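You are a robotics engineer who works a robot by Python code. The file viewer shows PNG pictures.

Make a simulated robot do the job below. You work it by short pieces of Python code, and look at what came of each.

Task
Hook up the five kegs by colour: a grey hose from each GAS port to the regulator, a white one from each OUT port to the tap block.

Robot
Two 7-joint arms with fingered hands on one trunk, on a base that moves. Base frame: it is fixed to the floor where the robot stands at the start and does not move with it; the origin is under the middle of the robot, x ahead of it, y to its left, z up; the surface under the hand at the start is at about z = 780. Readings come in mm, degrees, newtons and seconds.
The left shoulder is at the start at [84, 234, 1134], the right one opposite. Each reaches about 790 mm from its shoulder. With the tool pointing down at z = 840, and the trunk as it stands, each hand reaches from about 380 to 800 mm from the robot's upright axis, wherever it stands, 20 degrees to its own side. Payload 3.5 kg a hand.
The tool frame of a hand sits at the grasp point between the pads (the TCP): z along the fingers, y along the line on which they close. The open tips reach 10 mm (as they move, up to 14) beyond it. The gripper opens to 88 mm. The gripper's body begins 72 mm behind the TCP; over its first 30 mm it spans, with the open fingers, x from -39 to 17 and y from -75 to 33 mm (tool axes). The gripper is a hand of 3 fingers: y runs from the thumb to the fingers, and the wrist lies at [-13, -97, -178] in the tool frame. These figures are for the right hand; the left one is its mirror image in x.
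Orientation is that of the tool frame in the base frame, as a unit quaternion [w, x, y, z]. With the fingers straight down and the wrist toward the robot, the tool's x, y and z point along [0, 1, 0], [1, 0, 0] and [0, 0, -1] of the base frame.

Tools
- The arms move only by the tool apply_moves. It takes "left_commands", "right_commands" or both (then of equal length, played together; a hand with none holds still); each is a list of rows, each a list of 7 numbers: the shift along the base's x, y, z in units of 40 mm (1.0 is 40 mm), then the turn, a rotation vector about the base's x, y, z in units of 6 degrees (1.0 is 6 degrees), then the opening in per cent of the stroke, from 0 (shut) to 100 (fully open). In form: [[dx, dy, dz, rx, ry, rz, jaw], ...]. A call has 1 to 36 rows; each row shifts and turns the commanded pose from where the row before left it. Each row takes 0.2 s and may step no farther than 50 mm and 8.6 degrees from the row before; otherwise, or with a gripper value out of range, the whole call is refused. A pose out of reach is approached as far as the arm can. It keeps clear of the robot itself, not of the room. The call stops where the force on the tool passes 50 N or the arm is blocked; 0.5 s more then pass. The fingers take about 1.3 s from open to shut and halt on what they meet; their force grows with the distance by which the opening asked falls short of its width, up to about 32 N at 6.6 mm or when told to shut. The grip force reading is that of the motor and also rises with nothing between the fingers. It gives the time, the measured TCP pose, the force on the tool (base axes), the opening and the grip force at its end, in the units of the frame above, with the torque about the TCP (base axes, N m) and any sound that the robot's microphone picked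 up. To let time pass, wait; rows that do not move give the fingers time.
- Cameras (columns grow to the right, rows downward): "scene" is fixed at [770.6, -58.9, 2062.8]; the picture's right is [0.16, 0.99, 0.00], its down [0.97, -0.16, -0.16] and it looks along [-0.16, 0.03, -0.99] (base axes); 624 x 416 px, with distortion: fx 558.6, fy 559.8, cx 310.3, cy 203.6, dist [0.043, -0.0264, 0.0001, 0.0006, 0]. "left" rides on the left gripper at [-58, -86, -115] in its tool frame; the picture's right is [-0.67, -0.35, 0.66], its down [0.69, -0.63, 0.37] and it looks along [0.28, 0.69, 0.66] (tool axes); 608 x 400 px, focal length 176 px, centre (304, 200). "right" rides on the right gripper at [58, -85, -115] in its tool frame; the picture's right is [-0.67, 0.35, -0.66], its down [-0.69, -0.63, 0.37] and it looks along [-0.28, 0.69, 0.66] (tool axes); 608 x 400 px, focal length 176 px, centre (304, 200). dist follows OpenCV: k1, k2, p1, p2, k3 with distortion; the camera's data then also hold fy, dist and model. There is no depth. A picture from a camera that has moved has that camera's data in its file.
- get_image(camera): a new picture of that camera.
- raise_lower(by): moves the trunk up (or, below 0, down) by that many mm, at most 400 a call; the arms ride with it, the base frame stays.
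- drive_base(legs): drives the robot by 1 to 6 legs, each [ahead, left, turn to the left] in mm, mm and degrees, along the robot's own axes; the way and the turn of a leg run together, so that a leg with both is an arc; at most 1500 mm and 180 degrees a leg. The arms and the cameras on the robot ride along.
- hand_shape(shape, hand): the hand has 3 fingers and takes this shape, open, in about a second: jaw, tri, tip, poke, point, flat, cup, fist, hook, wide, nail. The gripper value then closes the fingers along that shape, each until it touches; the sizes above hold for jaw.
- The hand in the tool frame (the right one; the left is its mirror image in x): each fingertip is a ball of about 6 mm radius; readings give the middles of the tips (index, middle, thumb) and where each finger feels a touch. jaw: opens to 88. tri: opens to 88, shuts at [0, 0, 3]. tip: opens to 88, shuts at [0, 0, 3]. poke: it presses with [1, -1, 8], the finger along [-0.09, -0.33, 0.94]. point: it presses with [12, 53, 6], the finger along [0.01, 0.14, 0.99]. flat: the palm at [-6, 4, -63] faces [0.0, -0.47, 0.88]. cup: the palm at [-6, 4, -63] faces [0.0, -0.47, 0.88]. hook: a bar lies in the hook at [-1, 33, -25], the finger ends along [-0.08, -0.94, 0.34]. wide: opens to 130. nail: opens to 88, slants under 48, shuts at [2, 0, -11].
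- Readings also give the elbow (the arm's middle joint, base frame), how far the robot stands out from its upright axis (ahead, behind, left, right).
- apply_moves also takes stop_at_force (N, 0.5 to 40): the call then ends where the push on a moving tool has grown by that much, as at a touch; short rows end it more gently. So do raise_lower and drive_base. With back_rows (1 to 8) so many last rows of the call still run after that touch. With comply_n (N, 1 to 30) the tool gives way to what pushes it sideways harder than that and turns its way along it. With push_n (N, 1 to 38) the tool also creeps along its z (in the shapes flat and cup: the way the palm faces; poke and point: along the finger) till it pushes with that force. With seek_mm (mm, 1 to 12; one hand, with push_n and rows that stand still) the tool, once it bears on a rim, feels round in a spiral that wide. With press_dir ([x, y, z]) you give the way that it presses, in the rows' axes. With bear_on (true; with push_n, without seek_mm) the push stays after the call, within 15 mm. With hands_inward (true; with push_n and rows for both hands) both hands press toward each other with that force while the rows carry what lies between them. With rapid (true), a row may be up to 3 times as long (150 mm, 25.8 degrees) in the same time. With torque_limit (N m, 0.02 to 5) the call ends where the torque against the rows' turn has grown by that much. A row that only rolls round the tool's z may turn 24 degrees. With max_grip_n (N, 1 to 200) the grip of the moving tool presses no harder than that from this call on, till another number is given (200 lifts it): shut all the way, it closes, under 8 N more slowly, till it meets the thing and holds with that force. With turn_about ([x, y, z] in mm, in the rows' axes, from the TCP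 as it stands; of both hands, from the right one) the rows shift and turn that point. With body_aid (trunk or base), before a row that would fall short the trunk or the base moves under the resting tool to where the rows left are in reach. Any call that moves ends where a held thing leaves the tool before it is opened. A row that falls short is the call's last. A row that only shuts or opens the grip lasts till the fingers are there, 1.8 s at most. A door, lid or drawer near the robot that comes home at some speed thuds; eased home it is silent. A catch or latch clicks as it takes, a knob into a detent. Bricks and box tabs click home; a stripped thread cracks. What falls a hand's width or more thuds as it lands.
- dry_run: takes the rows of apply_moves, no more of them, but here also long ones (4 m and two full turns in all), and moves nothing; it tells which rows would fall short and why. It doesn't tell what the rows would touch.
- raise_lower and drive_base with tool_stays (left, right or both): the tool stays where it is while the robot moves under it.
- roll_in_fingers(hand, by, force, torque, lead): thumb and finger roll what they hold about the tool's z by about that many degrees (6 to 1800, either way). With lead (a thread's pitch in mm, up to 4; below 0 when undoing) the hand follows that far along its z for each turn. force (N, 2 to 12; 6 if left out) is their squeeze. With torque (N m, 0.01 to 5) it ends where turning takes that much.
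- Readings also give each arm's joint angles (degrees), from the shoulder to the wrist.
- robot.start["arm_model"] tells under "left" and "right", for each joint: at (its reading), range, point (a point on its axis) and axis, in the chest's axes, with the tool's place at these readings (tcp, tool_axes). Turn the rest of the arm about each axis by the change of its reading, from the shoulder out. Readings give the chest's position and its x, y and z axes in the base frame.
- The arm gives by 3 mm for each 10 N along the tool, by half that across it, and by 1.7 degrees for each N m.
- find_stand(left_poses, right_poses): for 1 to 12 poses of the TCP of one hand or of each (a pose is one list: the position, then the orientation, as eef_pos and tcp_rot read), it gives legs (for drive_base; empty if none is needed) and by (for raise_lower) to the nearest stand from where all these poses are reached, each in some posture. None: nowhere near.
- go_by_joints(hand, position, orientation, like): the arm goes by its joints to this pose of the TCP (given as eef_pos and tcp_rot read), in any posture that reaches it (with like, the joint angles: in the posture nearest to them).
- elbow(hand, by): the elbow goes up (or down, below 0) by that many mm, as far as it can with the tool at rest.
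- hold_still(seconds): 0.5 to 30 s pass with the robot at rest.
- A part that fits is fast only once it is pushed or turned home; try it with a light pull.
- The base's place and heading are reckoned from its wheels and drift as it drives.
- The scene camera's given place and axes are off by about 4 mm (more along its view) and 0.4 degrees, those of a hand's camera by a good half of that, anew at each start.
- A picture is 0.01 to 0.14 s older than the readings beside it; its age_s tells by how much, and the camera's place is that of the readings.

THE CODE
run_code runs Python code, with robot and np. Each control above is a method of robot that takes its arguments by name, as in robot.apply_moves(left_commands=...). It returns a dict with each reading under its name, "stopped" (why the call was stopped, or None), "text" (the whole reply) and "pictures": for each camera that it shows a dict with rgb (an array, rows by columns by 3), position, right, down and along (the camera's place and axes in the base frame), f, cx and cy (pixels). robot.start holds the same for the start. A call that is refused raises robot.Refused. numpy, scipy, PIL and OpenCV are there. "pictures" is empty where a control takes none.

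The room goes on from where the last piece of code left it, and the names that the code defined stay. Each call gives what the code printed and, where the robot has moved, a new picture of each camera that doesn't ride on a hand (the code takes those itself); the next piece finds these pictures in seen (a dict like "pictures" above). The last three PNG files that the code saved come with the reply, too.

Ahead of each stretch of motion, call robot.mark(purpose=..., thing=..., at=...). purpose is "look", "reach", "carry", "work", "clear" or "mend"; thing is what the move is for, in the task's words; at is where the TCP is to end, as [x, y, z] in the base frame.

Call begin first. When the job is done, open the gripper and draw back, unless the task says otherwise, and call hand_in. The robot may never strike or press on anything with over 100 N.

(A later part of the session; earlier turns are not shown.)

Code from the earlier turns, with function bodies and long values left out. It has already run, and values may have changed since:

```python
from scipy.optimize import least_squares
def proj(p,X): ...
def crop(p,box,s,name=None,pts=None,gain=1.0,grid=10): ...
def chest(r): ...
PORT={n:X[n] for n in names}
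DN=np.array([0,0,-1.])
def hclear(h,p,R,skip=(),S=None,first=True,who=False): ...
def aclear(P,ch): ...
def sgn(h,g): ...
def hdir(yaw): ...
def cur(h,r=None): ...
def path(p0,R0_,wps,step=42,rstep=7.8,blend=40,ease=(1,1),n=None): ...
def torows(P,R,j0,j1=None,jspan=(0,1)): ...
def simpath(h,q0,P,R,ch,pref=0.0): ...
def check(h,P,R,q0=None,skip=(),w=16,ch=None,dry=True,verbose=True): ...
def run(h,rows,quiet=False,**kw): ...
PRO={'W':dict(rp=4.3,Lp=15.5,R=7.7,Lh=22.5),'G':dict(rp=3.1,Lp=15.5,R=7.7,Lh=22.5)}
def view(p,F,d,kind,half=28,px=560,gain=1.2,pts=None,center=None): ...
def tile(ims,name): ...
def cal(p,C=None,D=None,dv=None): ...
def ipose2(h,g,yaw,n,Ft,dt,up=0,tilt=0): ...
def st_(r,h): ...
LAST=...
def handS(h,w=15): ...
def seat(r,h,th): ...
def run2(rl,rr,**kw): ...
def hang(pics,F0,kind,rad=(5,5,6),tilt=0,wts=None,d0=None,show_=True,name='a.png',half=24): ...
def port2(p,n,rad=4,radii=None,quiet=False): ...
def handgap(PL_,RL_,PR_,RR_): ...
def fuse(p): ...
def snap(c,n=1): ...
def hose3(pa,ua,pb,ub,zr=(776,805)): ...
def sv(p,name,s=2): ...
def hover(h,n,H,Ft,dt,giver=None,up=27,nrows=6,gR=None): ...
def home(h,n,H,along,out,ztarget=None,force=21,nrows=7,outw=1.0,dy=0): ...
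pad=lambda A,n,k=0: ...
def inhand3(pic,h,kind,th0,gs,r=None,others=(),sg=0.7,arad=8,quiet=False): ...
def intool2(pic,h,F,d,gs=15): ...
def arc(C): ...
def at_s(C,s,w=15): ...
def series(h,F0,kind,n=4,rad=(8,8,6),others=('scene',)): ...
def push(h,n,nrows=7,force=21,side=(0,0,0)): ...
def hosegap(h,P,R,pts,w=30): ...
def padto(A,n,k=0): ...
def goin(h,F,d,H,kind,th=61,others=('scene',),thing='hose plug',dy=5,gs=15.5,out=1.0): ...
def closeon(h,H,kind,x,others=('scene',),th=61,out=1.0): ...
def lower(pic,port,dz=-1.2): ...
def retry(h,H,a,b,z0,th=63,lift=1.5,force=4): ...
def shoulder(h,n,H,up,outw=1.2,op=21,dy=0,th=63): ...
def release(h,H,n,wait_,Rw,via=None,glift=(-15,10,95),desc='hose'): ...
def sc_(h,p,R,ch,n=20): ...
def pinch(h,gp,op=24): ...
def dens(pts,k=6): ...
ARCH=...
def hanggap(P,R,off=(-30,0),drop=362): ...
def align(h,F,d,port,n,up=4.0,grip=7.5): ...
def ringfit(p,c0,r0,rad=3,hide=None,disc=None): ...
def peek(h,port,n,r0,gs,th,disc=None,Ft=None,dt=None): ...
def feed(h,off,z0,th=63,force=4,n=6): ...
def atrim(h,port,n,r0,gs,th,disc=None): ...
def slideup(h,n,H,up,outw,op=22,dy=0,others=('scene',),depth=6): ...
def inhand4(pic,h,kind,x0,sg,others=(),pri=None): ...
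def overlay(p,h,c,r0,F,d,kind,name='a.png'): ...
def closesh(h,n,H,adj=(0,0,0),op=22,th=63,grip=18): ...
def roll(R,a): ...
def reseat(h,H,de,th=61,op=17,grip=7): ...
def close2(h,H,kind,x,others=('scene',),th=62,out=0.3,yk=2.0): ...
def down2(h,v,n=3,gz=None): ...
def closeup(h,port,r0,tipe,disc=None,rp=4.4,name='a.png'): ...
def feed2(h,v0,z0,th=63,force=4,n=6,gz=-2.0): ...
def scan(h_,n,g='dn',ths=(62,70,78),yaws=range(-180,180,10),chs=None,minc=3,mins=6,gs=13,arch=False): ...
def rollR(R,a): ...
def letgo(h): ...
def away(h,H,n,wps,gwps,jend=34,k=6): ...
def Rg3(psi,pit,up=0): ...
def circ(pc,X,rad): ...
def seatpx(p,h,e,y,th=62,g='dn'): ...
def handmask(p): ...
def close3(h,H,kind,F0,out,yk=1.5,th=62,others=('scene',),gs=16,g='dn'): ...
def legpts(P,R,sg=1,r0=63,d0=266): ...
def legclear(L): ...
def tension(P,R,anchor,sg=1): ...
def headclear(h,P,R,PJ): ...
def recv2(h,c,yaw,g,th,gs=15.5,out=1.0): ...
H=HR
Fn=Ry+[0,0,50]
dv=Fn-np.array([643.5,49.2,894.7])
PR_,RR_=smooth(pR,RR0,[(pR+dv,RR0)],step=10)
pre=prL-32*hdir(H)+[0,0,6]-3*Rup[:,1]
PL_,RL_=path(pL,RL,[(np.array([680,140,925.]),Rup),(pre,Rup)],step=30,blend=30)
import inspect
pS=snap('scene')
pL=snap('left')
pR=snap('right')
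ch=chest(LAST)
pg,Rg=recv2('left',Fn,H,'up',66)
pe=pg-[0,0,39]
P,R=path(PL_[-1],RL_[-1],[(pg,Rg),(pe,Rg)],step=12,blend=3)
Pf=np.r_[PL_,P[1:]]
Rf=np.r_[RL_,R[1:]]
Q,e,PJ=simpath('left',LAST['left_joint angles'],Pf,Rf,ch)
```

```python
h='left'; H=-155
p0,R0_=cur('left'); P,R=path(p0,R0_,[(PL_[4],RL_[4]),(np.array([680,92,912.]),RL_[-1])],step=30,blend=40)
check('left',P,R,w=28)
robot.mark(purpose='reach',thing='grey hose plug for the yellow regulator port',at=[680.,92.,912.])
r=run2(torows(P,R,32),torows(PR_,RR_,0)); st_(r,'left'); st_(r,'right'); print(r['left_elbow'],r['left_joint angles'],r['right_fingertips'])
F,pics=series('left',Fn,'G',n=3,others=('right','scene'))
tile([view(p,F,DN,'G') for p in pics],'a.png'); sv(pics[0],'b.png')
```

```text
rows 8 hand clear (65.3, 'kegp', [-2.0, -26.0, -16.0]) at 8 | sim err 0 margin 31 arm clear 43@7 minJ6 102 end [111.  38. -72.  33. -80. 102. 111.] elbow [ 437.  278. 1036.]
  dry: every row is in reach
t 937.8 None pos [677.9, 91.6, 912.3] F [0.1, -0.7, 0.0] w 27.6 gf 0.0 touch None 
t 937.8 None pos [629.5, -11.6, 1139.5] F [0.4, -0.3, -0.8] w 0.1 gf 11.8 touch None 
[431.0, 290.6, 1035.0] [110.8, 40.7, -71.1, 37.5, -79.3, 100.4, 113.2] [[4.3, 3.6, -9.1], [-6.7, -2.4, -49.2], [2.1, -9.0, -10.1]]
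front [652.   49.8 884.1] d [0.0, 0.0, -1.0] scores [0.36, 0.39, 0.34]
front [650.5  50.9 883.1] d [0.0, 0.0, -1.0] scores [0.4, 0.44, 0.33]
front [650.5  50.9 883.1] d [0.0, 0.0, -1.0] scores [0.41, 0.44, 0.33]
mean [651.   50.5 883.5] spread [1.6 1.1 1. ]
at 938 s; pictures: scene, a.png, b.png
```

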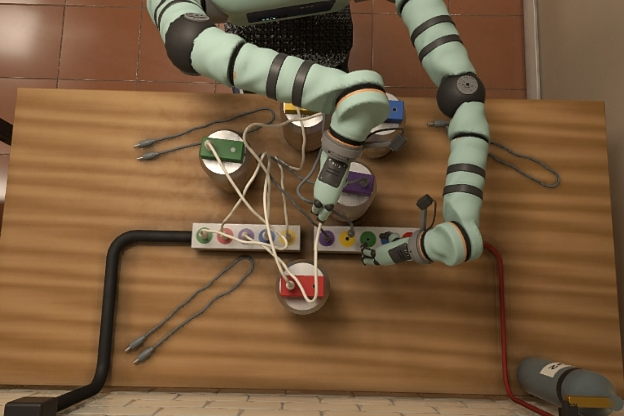

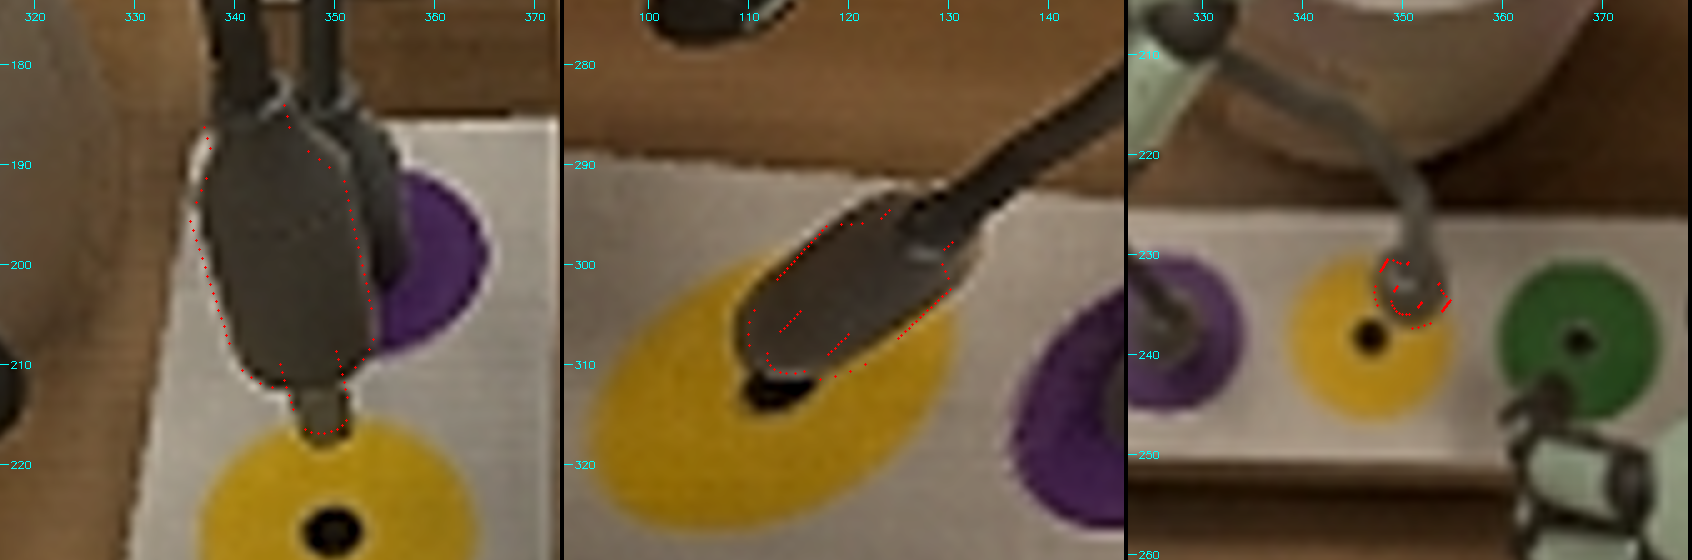

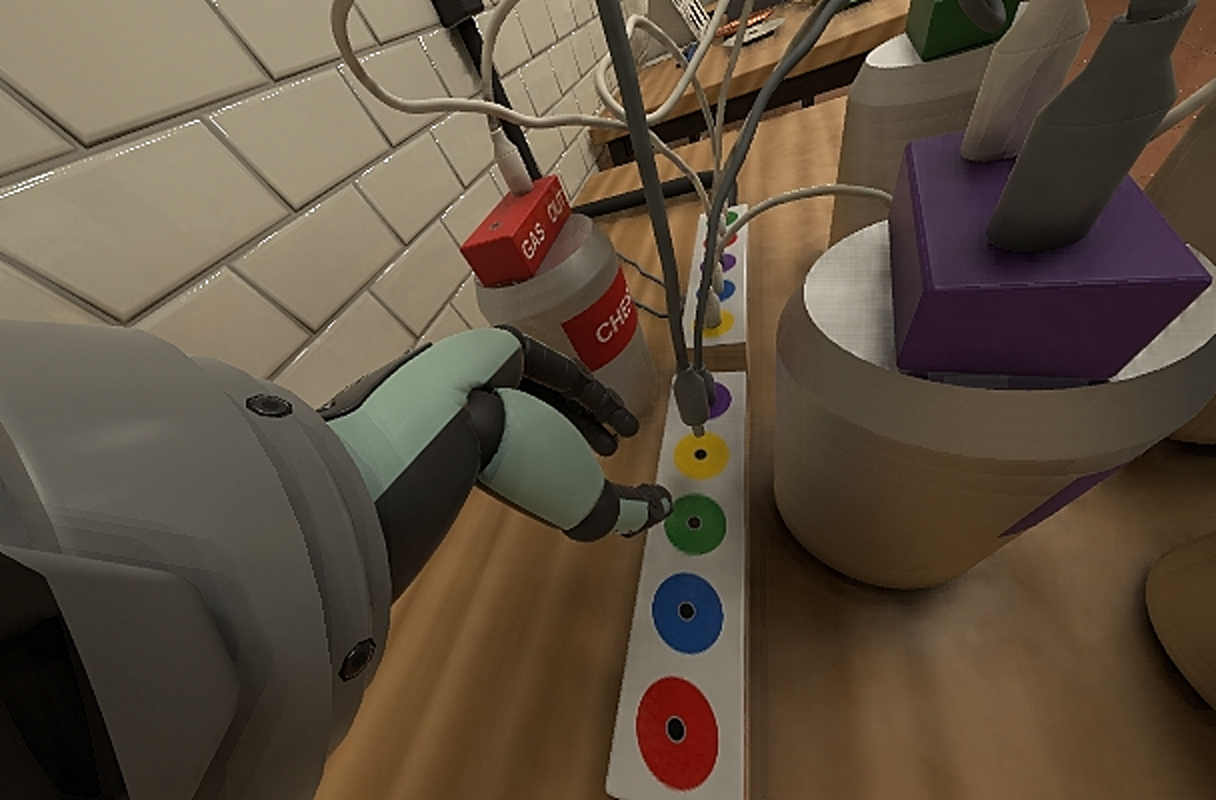

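```python
pL=snap('left',4)
for n_ in ['Ry','Rg','Rb','Rr']:
    c=port2(pL,n_); print(n_,c.round(1),PORT[n_].round(1))
F=np.array([650.5,50.9,883.1])
print(PRO['G'])
```

```text
port Ry off [ 0.3 -0.8] radii [ 3.7 18.1] score 0.60
Ry [654.3  44.3 830.3] [654.   45.  830.3]
port Rg off [ 0.4 -0.7] radii [ 3.5 17.9] score 0.50
Rg [662.9  89.4 830.3] [662.5  90.1 830.3]
port Rb off [ 0.4 -0.7] radii [ 3.6 18. ] score 0.58
Rb [671.5 134.4 830.3] [671.1 135.2 830.3]
port Rr off [ 0.5 -0.6] radii [ 4.1 18.1] score 0.71
Rr [680.1 179.6 830.3] [679.6 180.2 830.3]
{'rp': 3.1, 'Lp': 15.5, 'R': 7.7, 'Lh': 22.5}
at 938 s; pictures: none, as the robot has not moved
```

```python
def goin_up(h,F,H,th=66,dy=3.5,gs=15.5,out=-1.6,back=24,go=True,thing='grey hose plug',others=('scene',),op=34):
    pg,Rg=recv2(h,F,H,'up',th,gs=gs,out=out); pg=pg-dy*Rg[:,1]
    p0,R0_=cur(h); P,R=path(p0,R0_,[(pg-back*hdir(H)+[0,0,3],Rg),(pg,Rg)],step=15,blend=12); check(h,P,R,w=30)
    print('gap to plug axis',hosegap(h,P,R,[F,F+[0,0,22]],w=30)-5,'hose',hosegap(h,P,R,[F+[0,0,35],F+[0,0,200]],w=30))
    if not go: return P,R
    robot.mark(purpose='reach',thing=thing,at=[float(v) for v in pg])
    r=run(h,torows(P,R,op),quiet=True); st_(r,h); print((cur(h)[0]-pg).round(1),'elbow',r[h+'_elbow'])
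    return P,R
P,R=goin_up('left',F,H,go=False); print(P.round(1))
```

```text
rows 6 hand clear (23.2, 'kegp', [-2.0, -26.0, -16.0]) at 6 | sim err 0 margin 34 arm clear 45@1 minJ6 90 end [107.  44. -68.  54. -79.  90. 128.] elbow [ 431.  310. 1025.]
  dry: every row is in reach
gap to plug axis [23 19 13  8  3  2  3] hose [28 25 20 17 14 14 15]
[[677.9  91.6 912.3]
 [676.7  87.1 911. ]
 [674.2  78.1 908.4]
 [669.5  67.4 905.3]
 [660.6  59.6 903. ]
 [652.5  55.7 901.9]
 [648.7  53.9 901.3]]
at 938 s; pictures: scene
```

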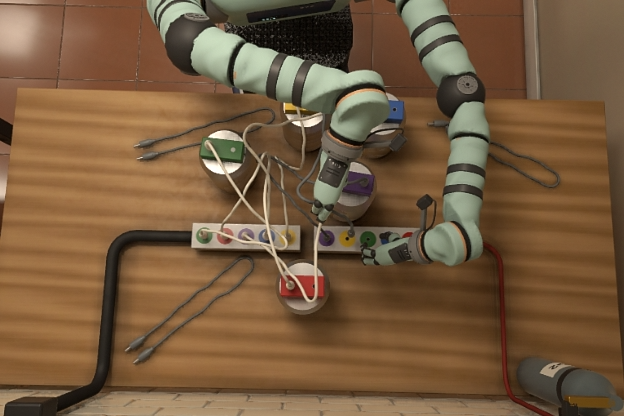

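```python
P,R=goin_up('left',F,H,dy=2.0)
pics=[snap('left',2),snap('right',2),snap('scene')]
F2,d2=hang(pics,F,'G',rad=(4,4,3),tilt=3,wts=[1,.6,.6]); print(intool2(pics[0],'left',F,DN),intool2(pics[0],'left',F2,d2))
tile([view(p,F2,d2,'G') for p in pics],'a.png'); crop(pics[0],(273,195,363,275),10,'b.png',gain=2.0,grid=5);
```

```text
rows 6 hand clear (23.6, 'kegp', [-2.0, -26.0, -16.0]) at 6 | sim err 0 margin 34 arm clear 44@1 minJ6 90 end [107.  43. -68.  53. -79.  90. 127.] elbow [ 432.  308. 1025.]
  dry: every row is in reach
gap to plug axis [23 19 14  9  5  4  5] hose [28 25 20 18 15 15 14]
t 940.5 None pos [650.1, 52.8, 902.4] F [-0.5, 0.4, 0.4] w 30.1 gf 0.0 touch None 
[0.8 0.2 1.1] elbow [428.3, 313.0, 1027.8]
front [651.6  50.2 884.1] d [-0.0, 0.06, -1.0] scores [0.29, 0.44, 0.35]
plug in tool: along 16.7 out 0.9 y 1.5 theta 114.1
plug in tool: along 15.6 out 1.2 y 3.4 theta 115.5
(np.float64(16.73338092808877), np.float64(0.8690693040525416), np.float64(1.475826017017173)) (np.float64(15.621926254939615), np.float64(1.199836182319863), np.float64(3.3601504962614452))
at 941 s; pictures: scene, a.png, b.png
```

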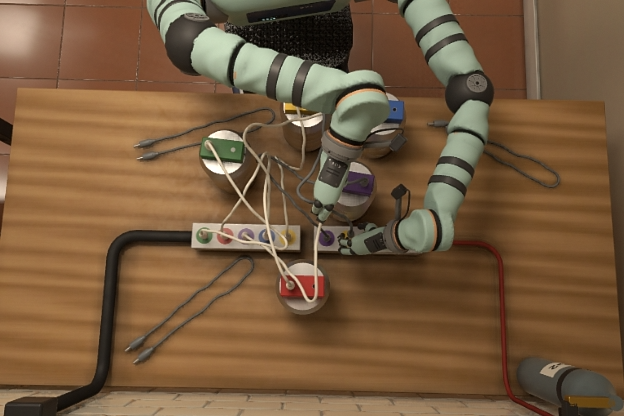

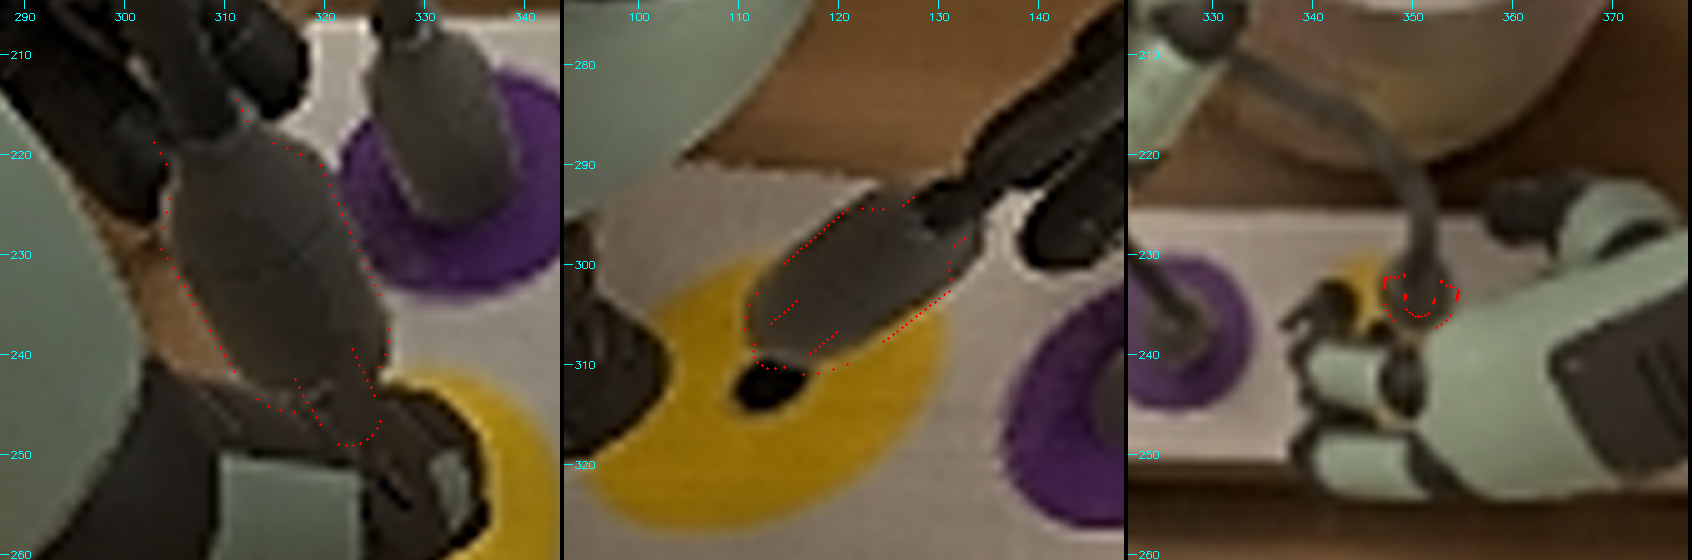

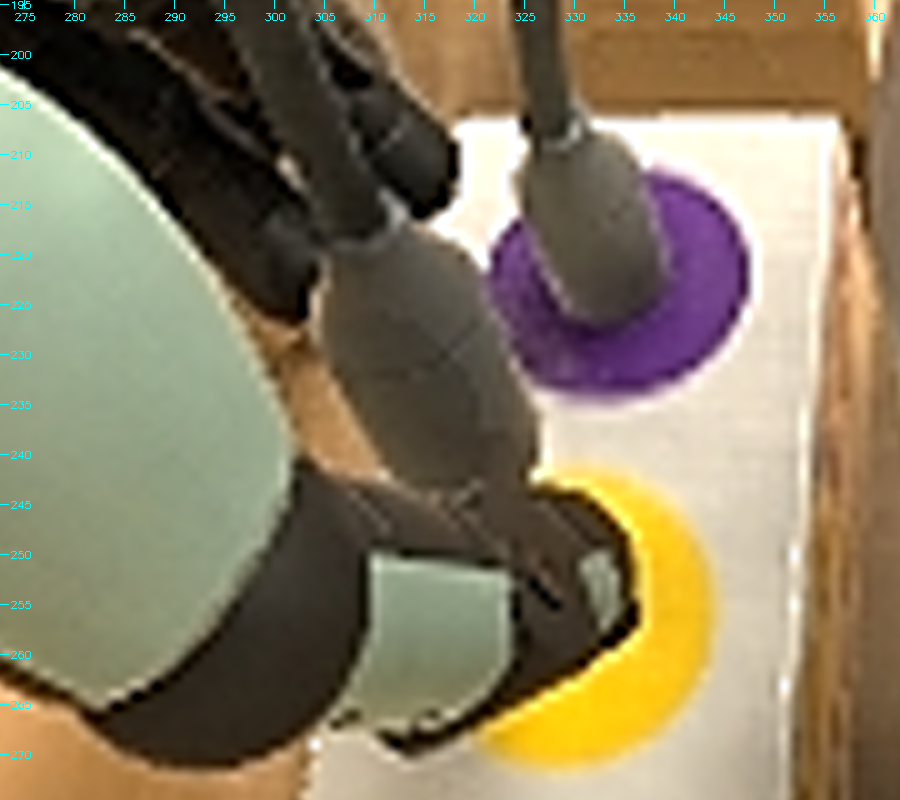

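```python
Fs=[]
for i in range(5):
    pics=[snap('left'),snap('right')]; F2,d2=hang(pics,F,'G',rad=(3,3,2),wts=[1,.5]); Fs.append(F2); intool2(pics[0],'left',F2,DN)
F0=np.mean(Fs,0); print(F0.round(1))
tile([view(p,F2,DN,'G') for p in pics],'a.png')
```

```text
front [651.1  49.7 885.5] d [0.0, 0.0, -1.0] scores [0.31, 0.38]
plug in tool: along 14.4 out 0.9 y 2.8 theta 114.1
front [650.9  50.3 885.6] d [0.0, 0.0, -1.0] scores [0.31, 0.38]
plug in tool: along 14.3 out 1.0 y 2.2 theta 114.1
front [651.   49.8 885.6] d [0.0, 0.0, -1.0] scores [0.31, 0.39]
plug in tool: along 14.3 out 0.9 y 2.7 theta 114.1
front [650.8  50.3 886.2] d [0.0, 0.0, -1.0] scores [0.3, 0.39]
plug in tool: along 13.6 out 0.9 y 2.1 theta 114.1
front [650.8  50.4 886.3] d [0.0, 0.0, -1.0] scores [0.32, 0.39]
plug in tool: along 13.5 out 0.9 y 2.1 theta 114.1
[650.9  50.1 885.8]
at 941 s; pictures: a.png
```

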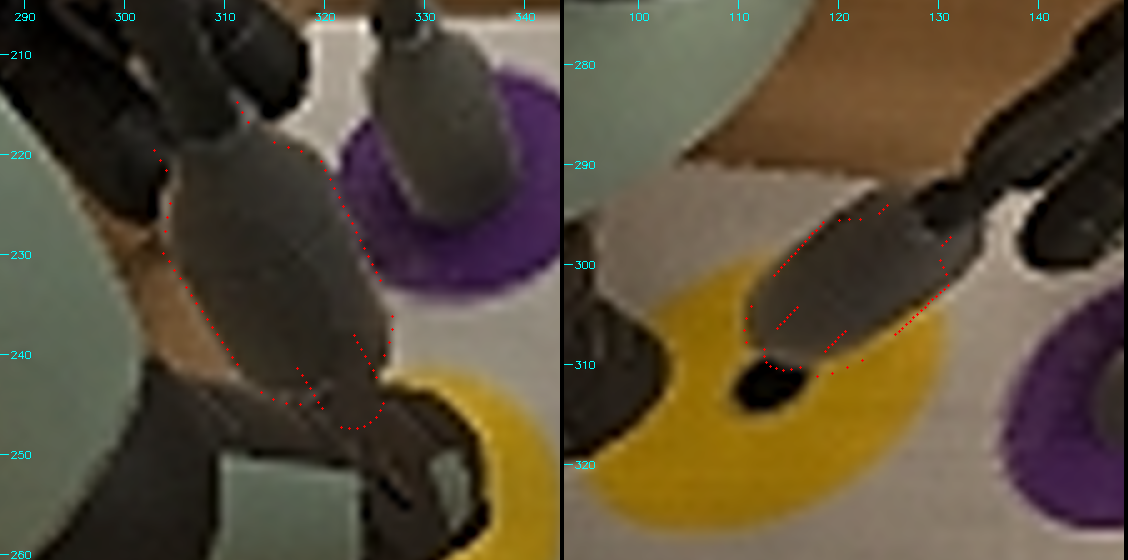

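```python
F0=np.array([650.9,50.1,884.8]); Hd=H+180
s_=close3('left',Hd,'G',F0,out=1.6,th=114,gs=15.5)
print(LAST['left_fingertips'],LAST.get('left_touch'))
pics=[snap('left',3),snap('right',2),snap('scene',2)]
F,d,Ft,dt=inhand4(pics[0],'left','G',[15.5,1.6,0,114,0],[1.5,1,1,5,4],others=pics[1:])
tile([view(p,F,d,'G') for p in pics],'a.png'); crop(pics[0],(273,195,363,275),10,'b.png',gain=2.0,grid=5);
```

```text
left over [ 0.  -1.4  0.6]
t 943.2 None pos [649.9, 52.7, 902.3] F [-0.6, -1.3, 0.8] w 12.9 gf 5.2 touch [[-2.4, 6.4, 1.4], [8.5, 7.2, 4.3], [0.6, -7.1, 1.3]] 
t 943.2 gf 5.2 w 12.9 centre [-2.2  0.5] ridges -3.5 3.8 tips y [  8.9  10.8 -10.8]
[[-4.7, 8.9, 3.5], [9.7, 10.8, 2.6], [-0.7, -10.8, 1.3]] [[-2.4, 6.4, 1.4], [8.5, 7.2, 4.3], [0.6, -7.1, 1.3]]
in hand: along 16.6 out 2.0 y -0.2 theta 108.8 side -0.6 score 0.539 | tip [647.7  51.9 867.6] tilt 5.3
at 943 s; pictures: scene, a.png, b.png
```

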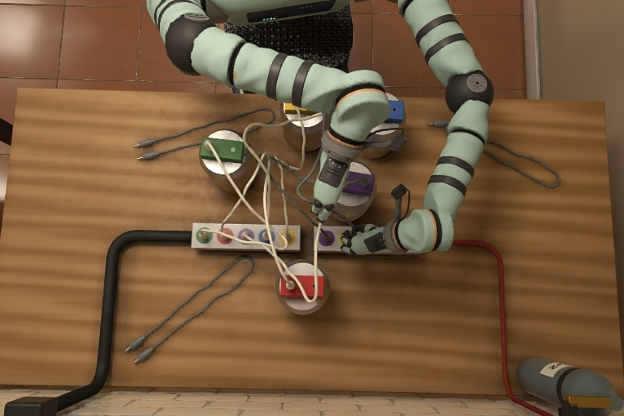

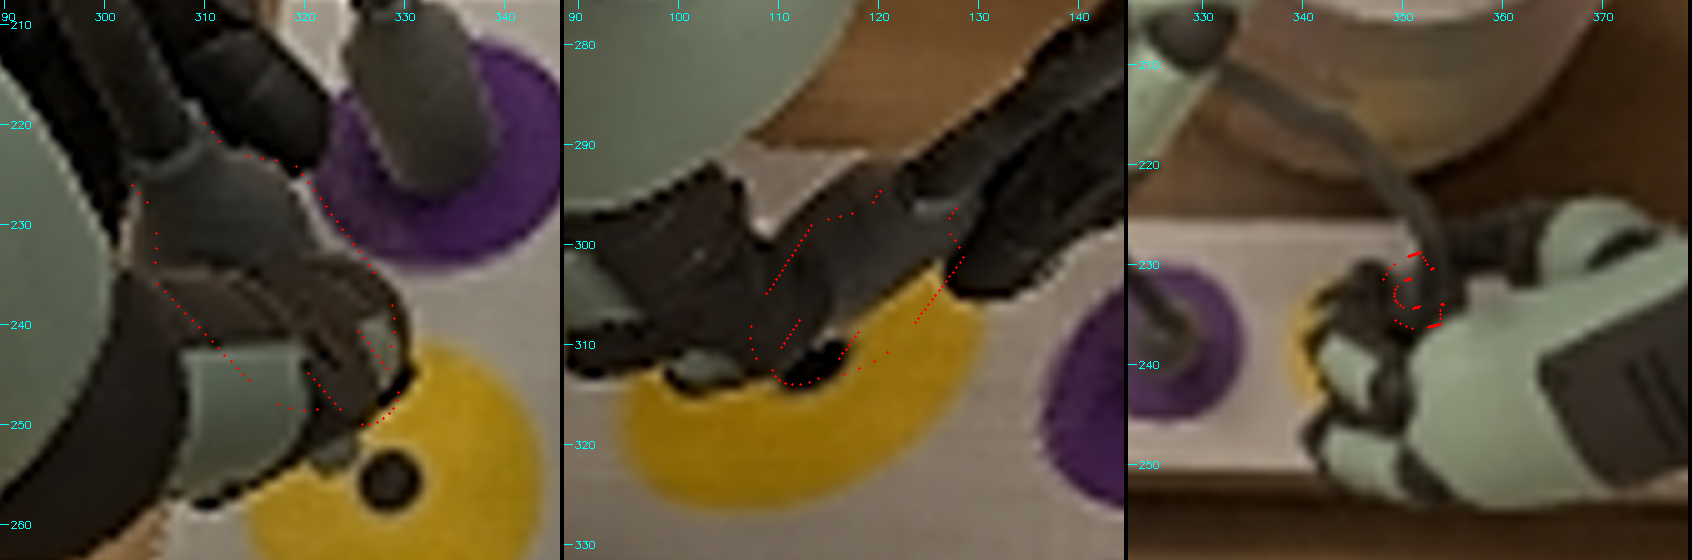

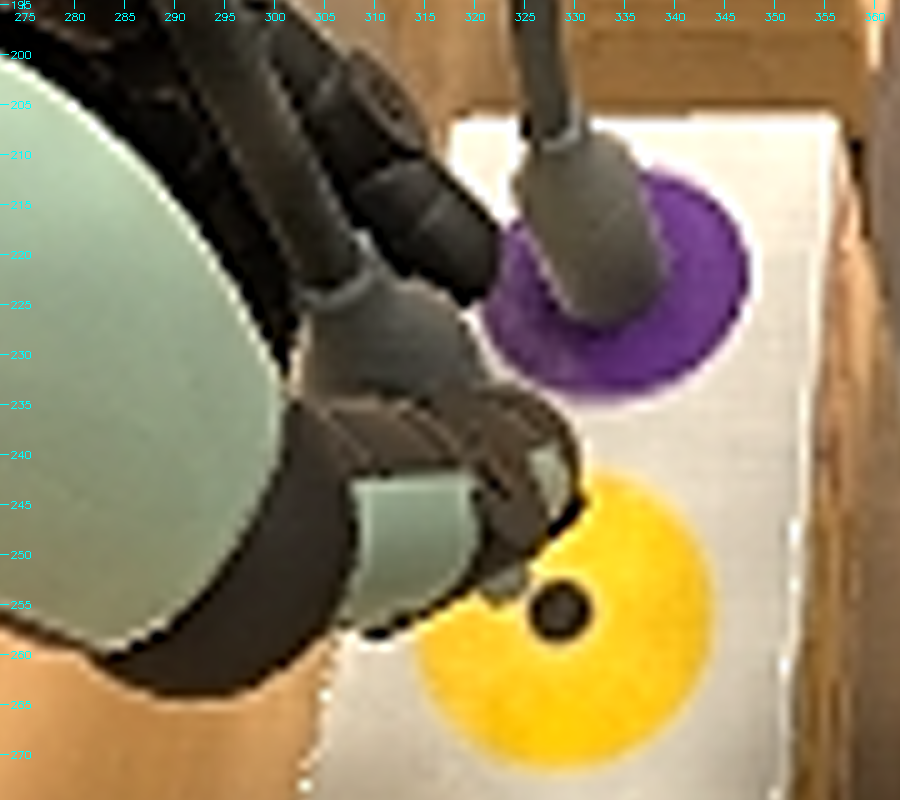

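```python
p=pics[0]; pc=cal(p); p0,R0_=p['tp'],p['tR']
def pose_(x,h='left'):
    s=sgn(h,'dn'); th=np.radians(x[3]); sd=np.radians(x[4]); d=np.array([s*np.cos(th)*np.cos(sd),np.sin(sd),np.sin(th)*np.cos(sd)]); e=np.array([-s*np.sin(th),0,np.cos(th)])
    return np.array([0,x[2],3])+x[1]*e+x[0]*d,d
ims=[]
for x in ([15.5,3.4,0.5,114,0],[15.5,3.4,0.5,118,0]):
    Ft,dt=pose_(x); F=p0+R0_@Ft; d=R0_@dt; ims.append(view(p,F,d,'G',half=24,gain=1.8,px=800))
tile(ims,'a.png'); crop(p,(310,240,335,262),36,'b.png',gain=2.0,grid=2);
```

```text
at 943 s; pictures: a.png, b.png
```

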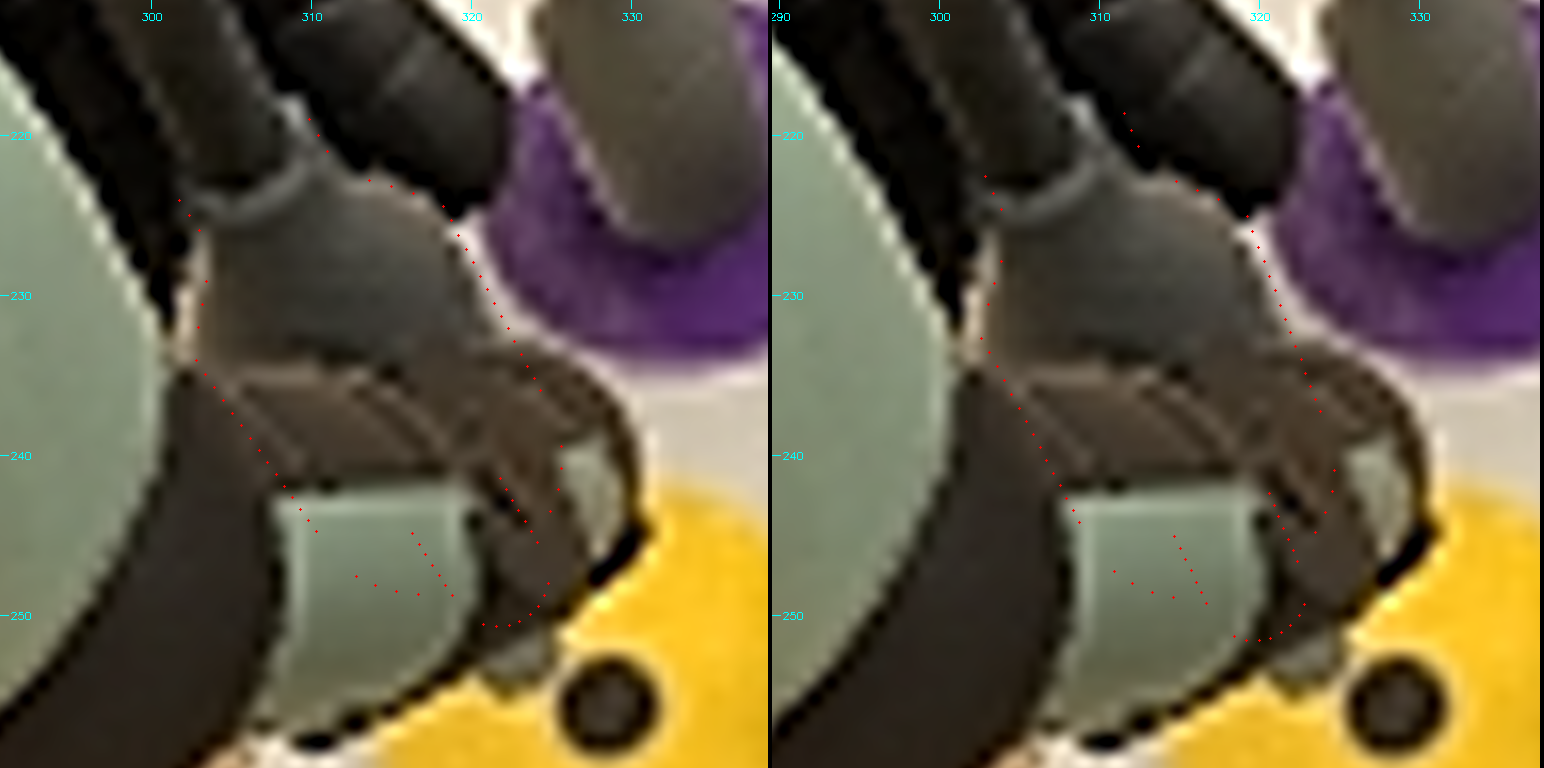

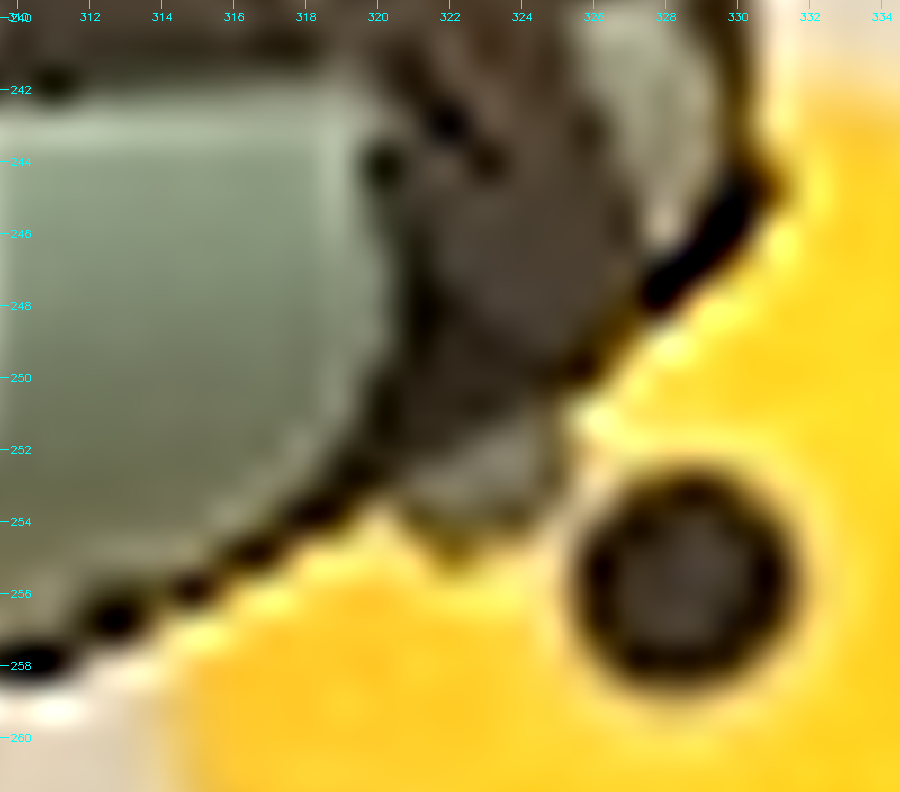

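```python
def kpfit(p,h,tip_px,top_px,x0,sg,stop=27):
    pc=cal(p); p0,R0_=p['tp'],p['tR']; x0=np.array(x0,float)
    def res(x):
        Ft,dt=pose_(x,h); F=p0+R0_@Ft; d=R0_@dt
        return np.r_[(np.ravel(proj(pc,F+15.5*d))-tip_px)/.5,(np.ravel(proj(pc,F-stop*d))-top_px)/.7,(x-x0)/sg]
    x=least_squares(res,x0).x; Ft,dt=pose_(x,h); F=p0+R0_@Ft; d=R0_@dt
    print('x',x.round(1),'res',res(x).round(1),'tip',(F+15.5*d).round(1),'tilt %.1f'%np.degrees(np.arccos(-d[2])),d.round(3)); kpfit.x=x; return F,d,Ft,dt
Ft,dt=pose_([15.5,3.4,.5,114,0]); top=np.ravel(proj(pc,p0+R0_@(Ft-27*dt)))+[-.3,0.2]; print(top)
F,d,Ft,dt=kpfit(p,'left',[322.3,251.8],top,[15.8,3.4,.5,114,0],[1.3,.7,.6,6,6])
tile([view(q,F,d,'G',half=24,gain=1.8) for q in pics],'a.png')
print(port2(p,'Ry'))
```

```text
[308.4 226.4]
x [ 16.6   3.8   0.3 115.7  -6. ] res [ 0.  -0.3  0.2 -0.3  0.6  0.6 -0.4  0.3 -1. ] tip [651.9  56.6 867.9] tilt 6.1 [-0.   0.1 -1. ]
port Ry off [-0.1  0.6] radii [ 3.8 18.1] score 0.54
[653.9  45.6 830.3]
at 943 s; pictures: a.png
```

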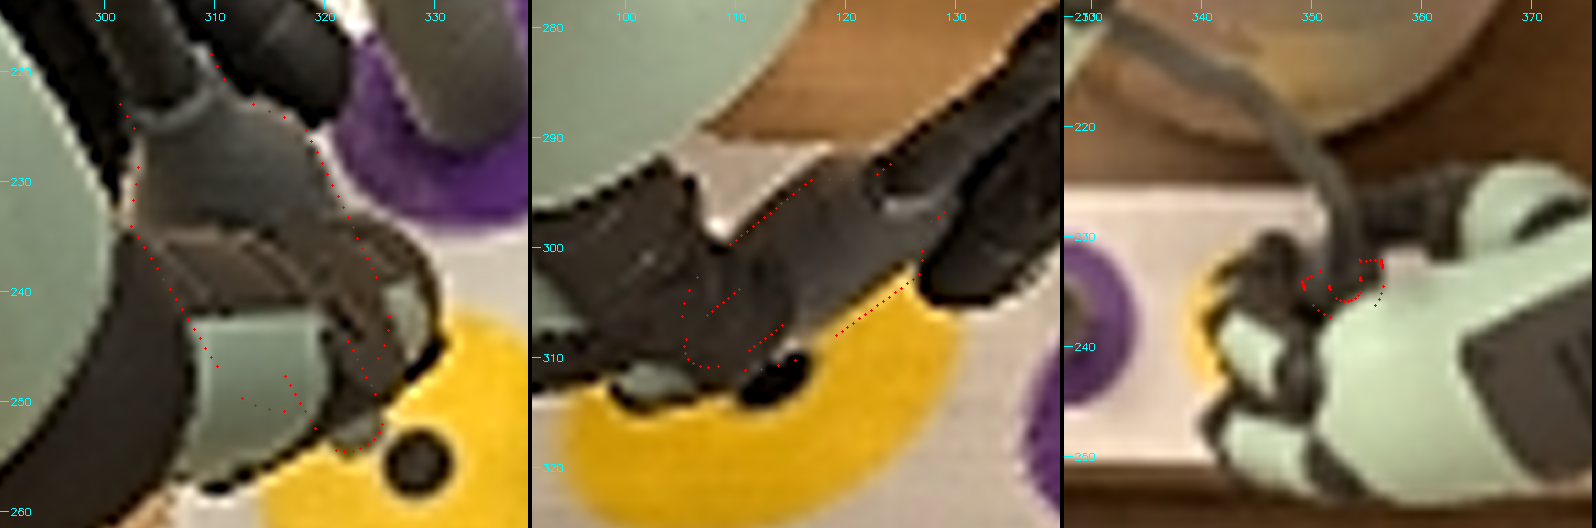

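```python
n='Ry'; PORT['Ry']=np.array([654.0,45.4,830.3])
p1,R1=ipose2('left','dn',Hd,n,Ft,dt,up=19.5); p0,R0_=cur('left')
P,R=path(p0,R0_,[(p1,R1),(p1-[0,0,12],R1)],n=8); check('left',P,R,w=16,skip=(n,)); print(p1.round(1),R1.round(2))
print([hclear('left',P[-1],R[-1],S=handS('left',16),first=True,who=True,skip=(n,))])
print(ARCH.keys()); 
pg,Rg_=cur('right'); 
for dg in ([4,6,-31],[4,6,-45],[10,20,-43]):
    print(dg,{k:int(hosegap('right',[pg+dg],[Rg_],v,w=2)[0]) for k,v in ARCH.items()})
print(handgap(P[-1:],R[-1:],(pg+[10,20,-43])[None],Rg_[None]))
```

```text
rows 8 hand clear (13.7, 'plugRp', [-5.0, 32.0, -17.0]) at 8 | sim err 0 margin 45 arm clear 57@7 minJ6 82 end [100.  43. -65.  55. -76.  82. 125.] elbow [430. 317. 986.]
  dry: every row is in reach
[651.5  44.8 869. ] [[ 0.8  0.4 -0.3]
 [ 0.3 -0.9 -0.3]
 [-0.4  0.1 -0.9]]
[(13.2, 'plugRp', [-5.0, 26.0, -10.0])]
dict_keys(['W1', 'W5', 'G5', 'W3', 'W4'])
[4, 6, -31] {'W1': 126, 'W5': 7, 'G5': 70, 'W3': 101, 'W4': 119}
[4, 6, -45] {'W1': 116, 'W5': -4, 'G5': 61, 'W3': 94, 'W4': 109}
[10, 20, -43] {'W1': 123, 'W5': 4, 'G5': 63, 'W3': 107, 'W4': 118}
[143.1]
at 943 s; pictures: scene
```

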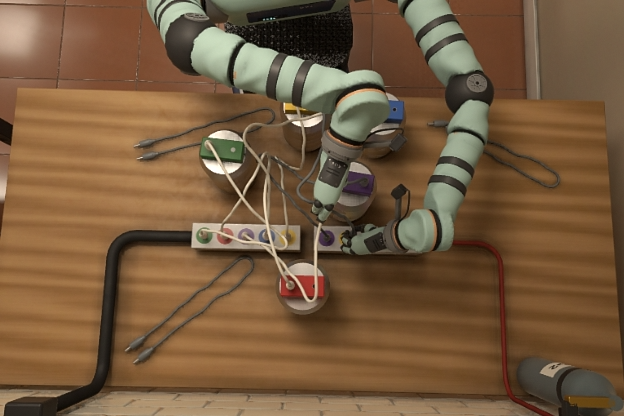

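```python
r=hover('left','Ry',Hd,Ft,dt,giver=np.array([8,14,-32.]),up=19.5,nrows=6)
seat(r,'left',114); print(r['right_fingertips'],r['right_force'])
p=snap('left',4); pR=snap('right',2); pc=cal(p); p0,R0_=p['tp'],p['tR']; F=p0+R0_@Ft; d=R0_@dt
c=port2(p,'Ry'); overlay(p,'left',c,3.7,F,d,'G'); crop(p,(310,240,335,262),36,'b.png',gain=2.0,grid=2); tile([view(pR,F,d,'G',half=24,gain=1.8),view(snap('scene'),F,d,'G',half=24,gain=1.5)],'c.png')
```

```text
t 944.9 None pos [650.8, 43.8, 870.0] F [-0.4, 0.1, 0.7] w 7.8 gf 6.7 touch [[-1.8, 5.0, 1.1], [7.8, 6.7, 3.9], [1.3, -5.7, 2.1]] 
t 944.9 gf 6.7 w 7.8 centre [-4.2  0.3] ridges -2.7 4.4 tips y [ 5.4 11.1 -9. ]
[[4.3, 3.6, -9.1], [-6.7, -2.4, -49.2], [2.1, -9.0, -10.1]] [-0.4, -0.4, 0.1]
port Ry off [-0.2 -1.1] radii [ 3.9 18.3] score 0.41
tip-port [-0.8  0.3  5.5] hole px [323.  254.2] tip px [322.3 251.7]
at 945 s; pictures: scene, a.png, b.png, c.png
```

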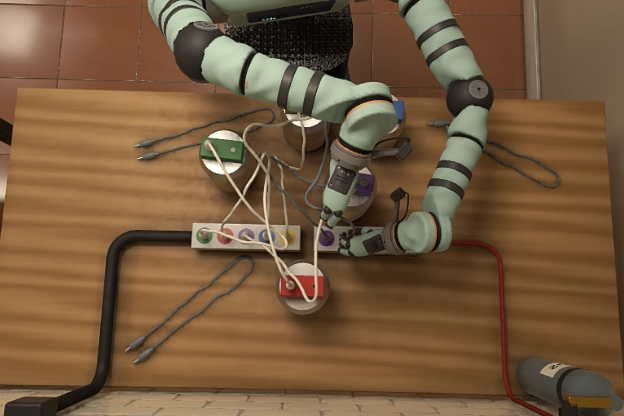

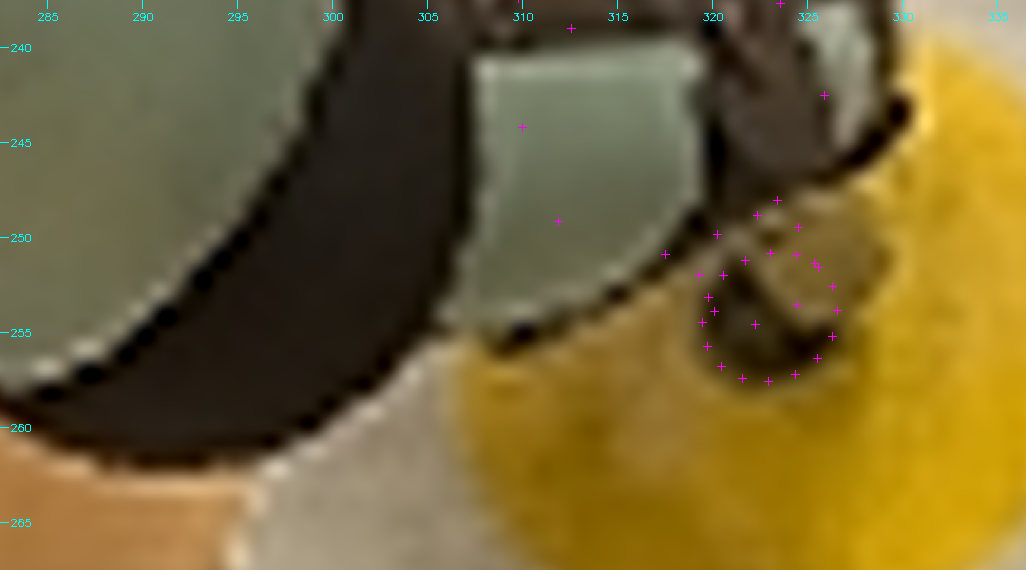

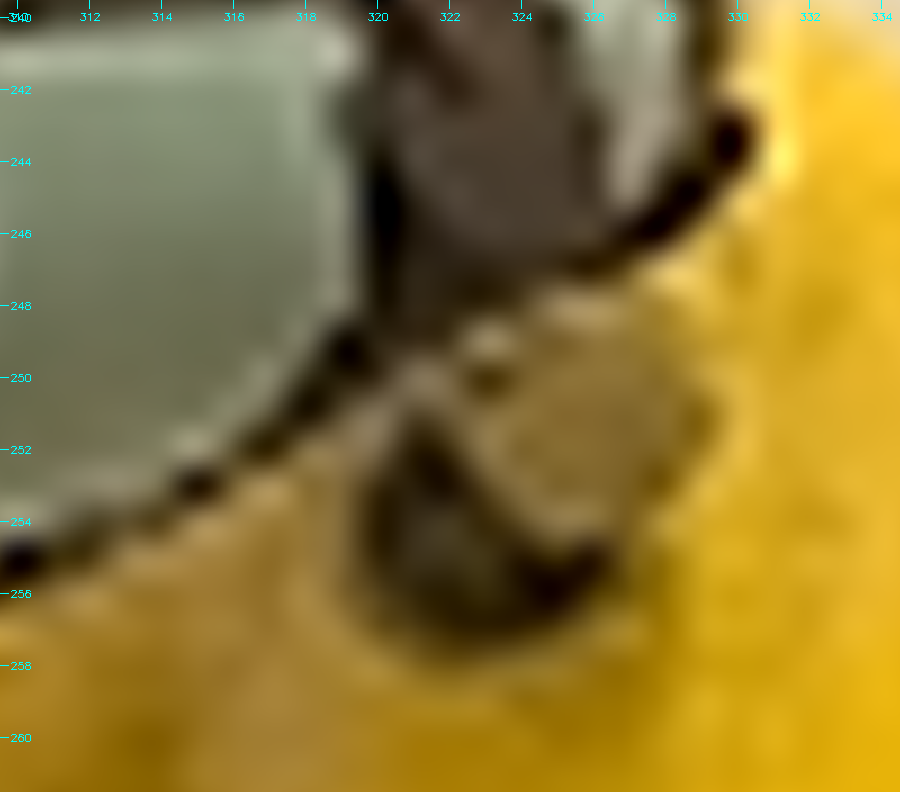

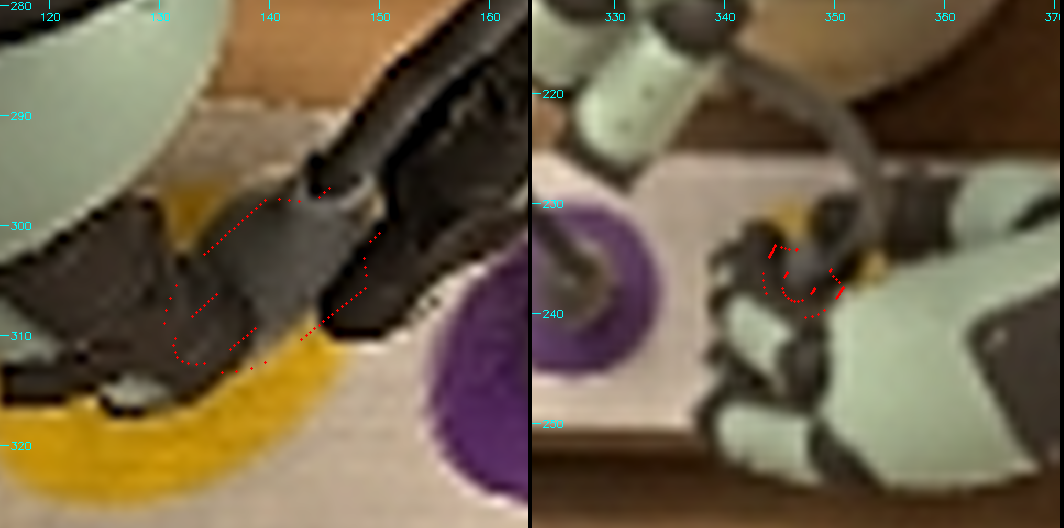

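```python
p=snap('left',3); pR=snap('right',2)
print(p.keys())
F,d,Ft,dt=kpfit(p,'left',[326.2,251.4],[305.5,228.5],[16.6,5.3,.3,108,-6],[1.0,.7,.6,6,6])
tile([view(p,F,d,'G',half=24,gain=1.8,px=800),view(pR,F,d,'G',half=24,gain=1.8,px=800)],'a.png')
```

```text
dict_keys(['position', 'right', 'down', 'along', 'f', 'cx', 'cy', 'age_s', 'rgb', 'name', 'stand', 'hand', 'tp', 'tR', 'tp0', 'fused'])
x [ 16.8   5.4   0.2 106.6  -8.3] res [-0.  -0.1  0.1 -0.1  0.2  0.2 -0.2 -0.2 -0.4] tip [649.2  44.2 835.2] tilt 9.4 [-0.2 -0.  -1. ]
at 945 s; pictures: a.png
```

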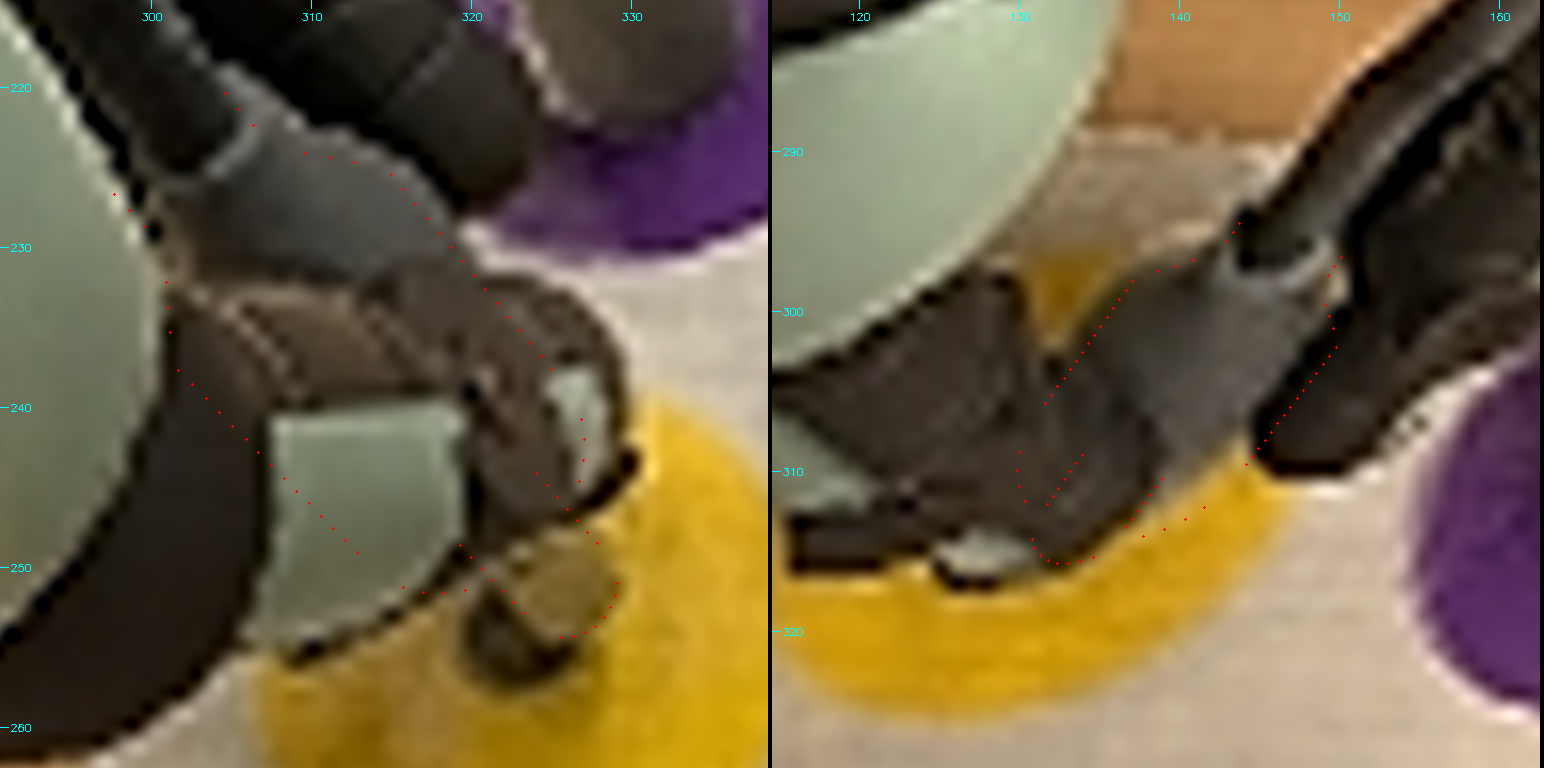

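```python
F,d,Ft,dt=kpfit(p,'left',[326.2,251.4],[306.3,227.3],[16.6,5.0,.3,108,-6],[1.0,.7,.6,6,6])
tip=F+15.5*d; c=np.array([653.8,44.3,830.3]); v=np.r_[c[:2]-tip[:2],-(tip[2]-c[2]-2.0)]; print(v)
mv=down2('left',v,n=2,gz=-2); seat(LAST,'left',114)
p,c=closeup('left',c,3.7,tip+mv,disc=17.8,rp=3.0)
```

```text
x [ 16.6   4.7   0.3 107.8  -8.9] res [-0.1 -0.  -0.1  0.2  0.  -0.4  0.  -0.  -0.5] tip [649.2  44.4 835.5] tilt 8.5 [-0.1 -0.  -1. ]
[ 4.6 -0.1 -3.2]
off [ 0.8  0.8 -1.4] F [0.5, 0.0, 0.5]
t 945.8 gf 4.7 w 9.8 centre [-3.8  0.7] ridges -2.9 3.8 tips y [ 7.  11.1 -9. ]
port [653.6  45.7 830.3] tip est - port [ 1.  -0.5  0.6] hole px [326.7 252.4] tip px [325.6 251.7] above hole px [326.6 252.1] J [[-1.0, -0.0, -0.26], [0.09, 0.94, -0.5]]
at 946 s; pictures: scene, a.png
```

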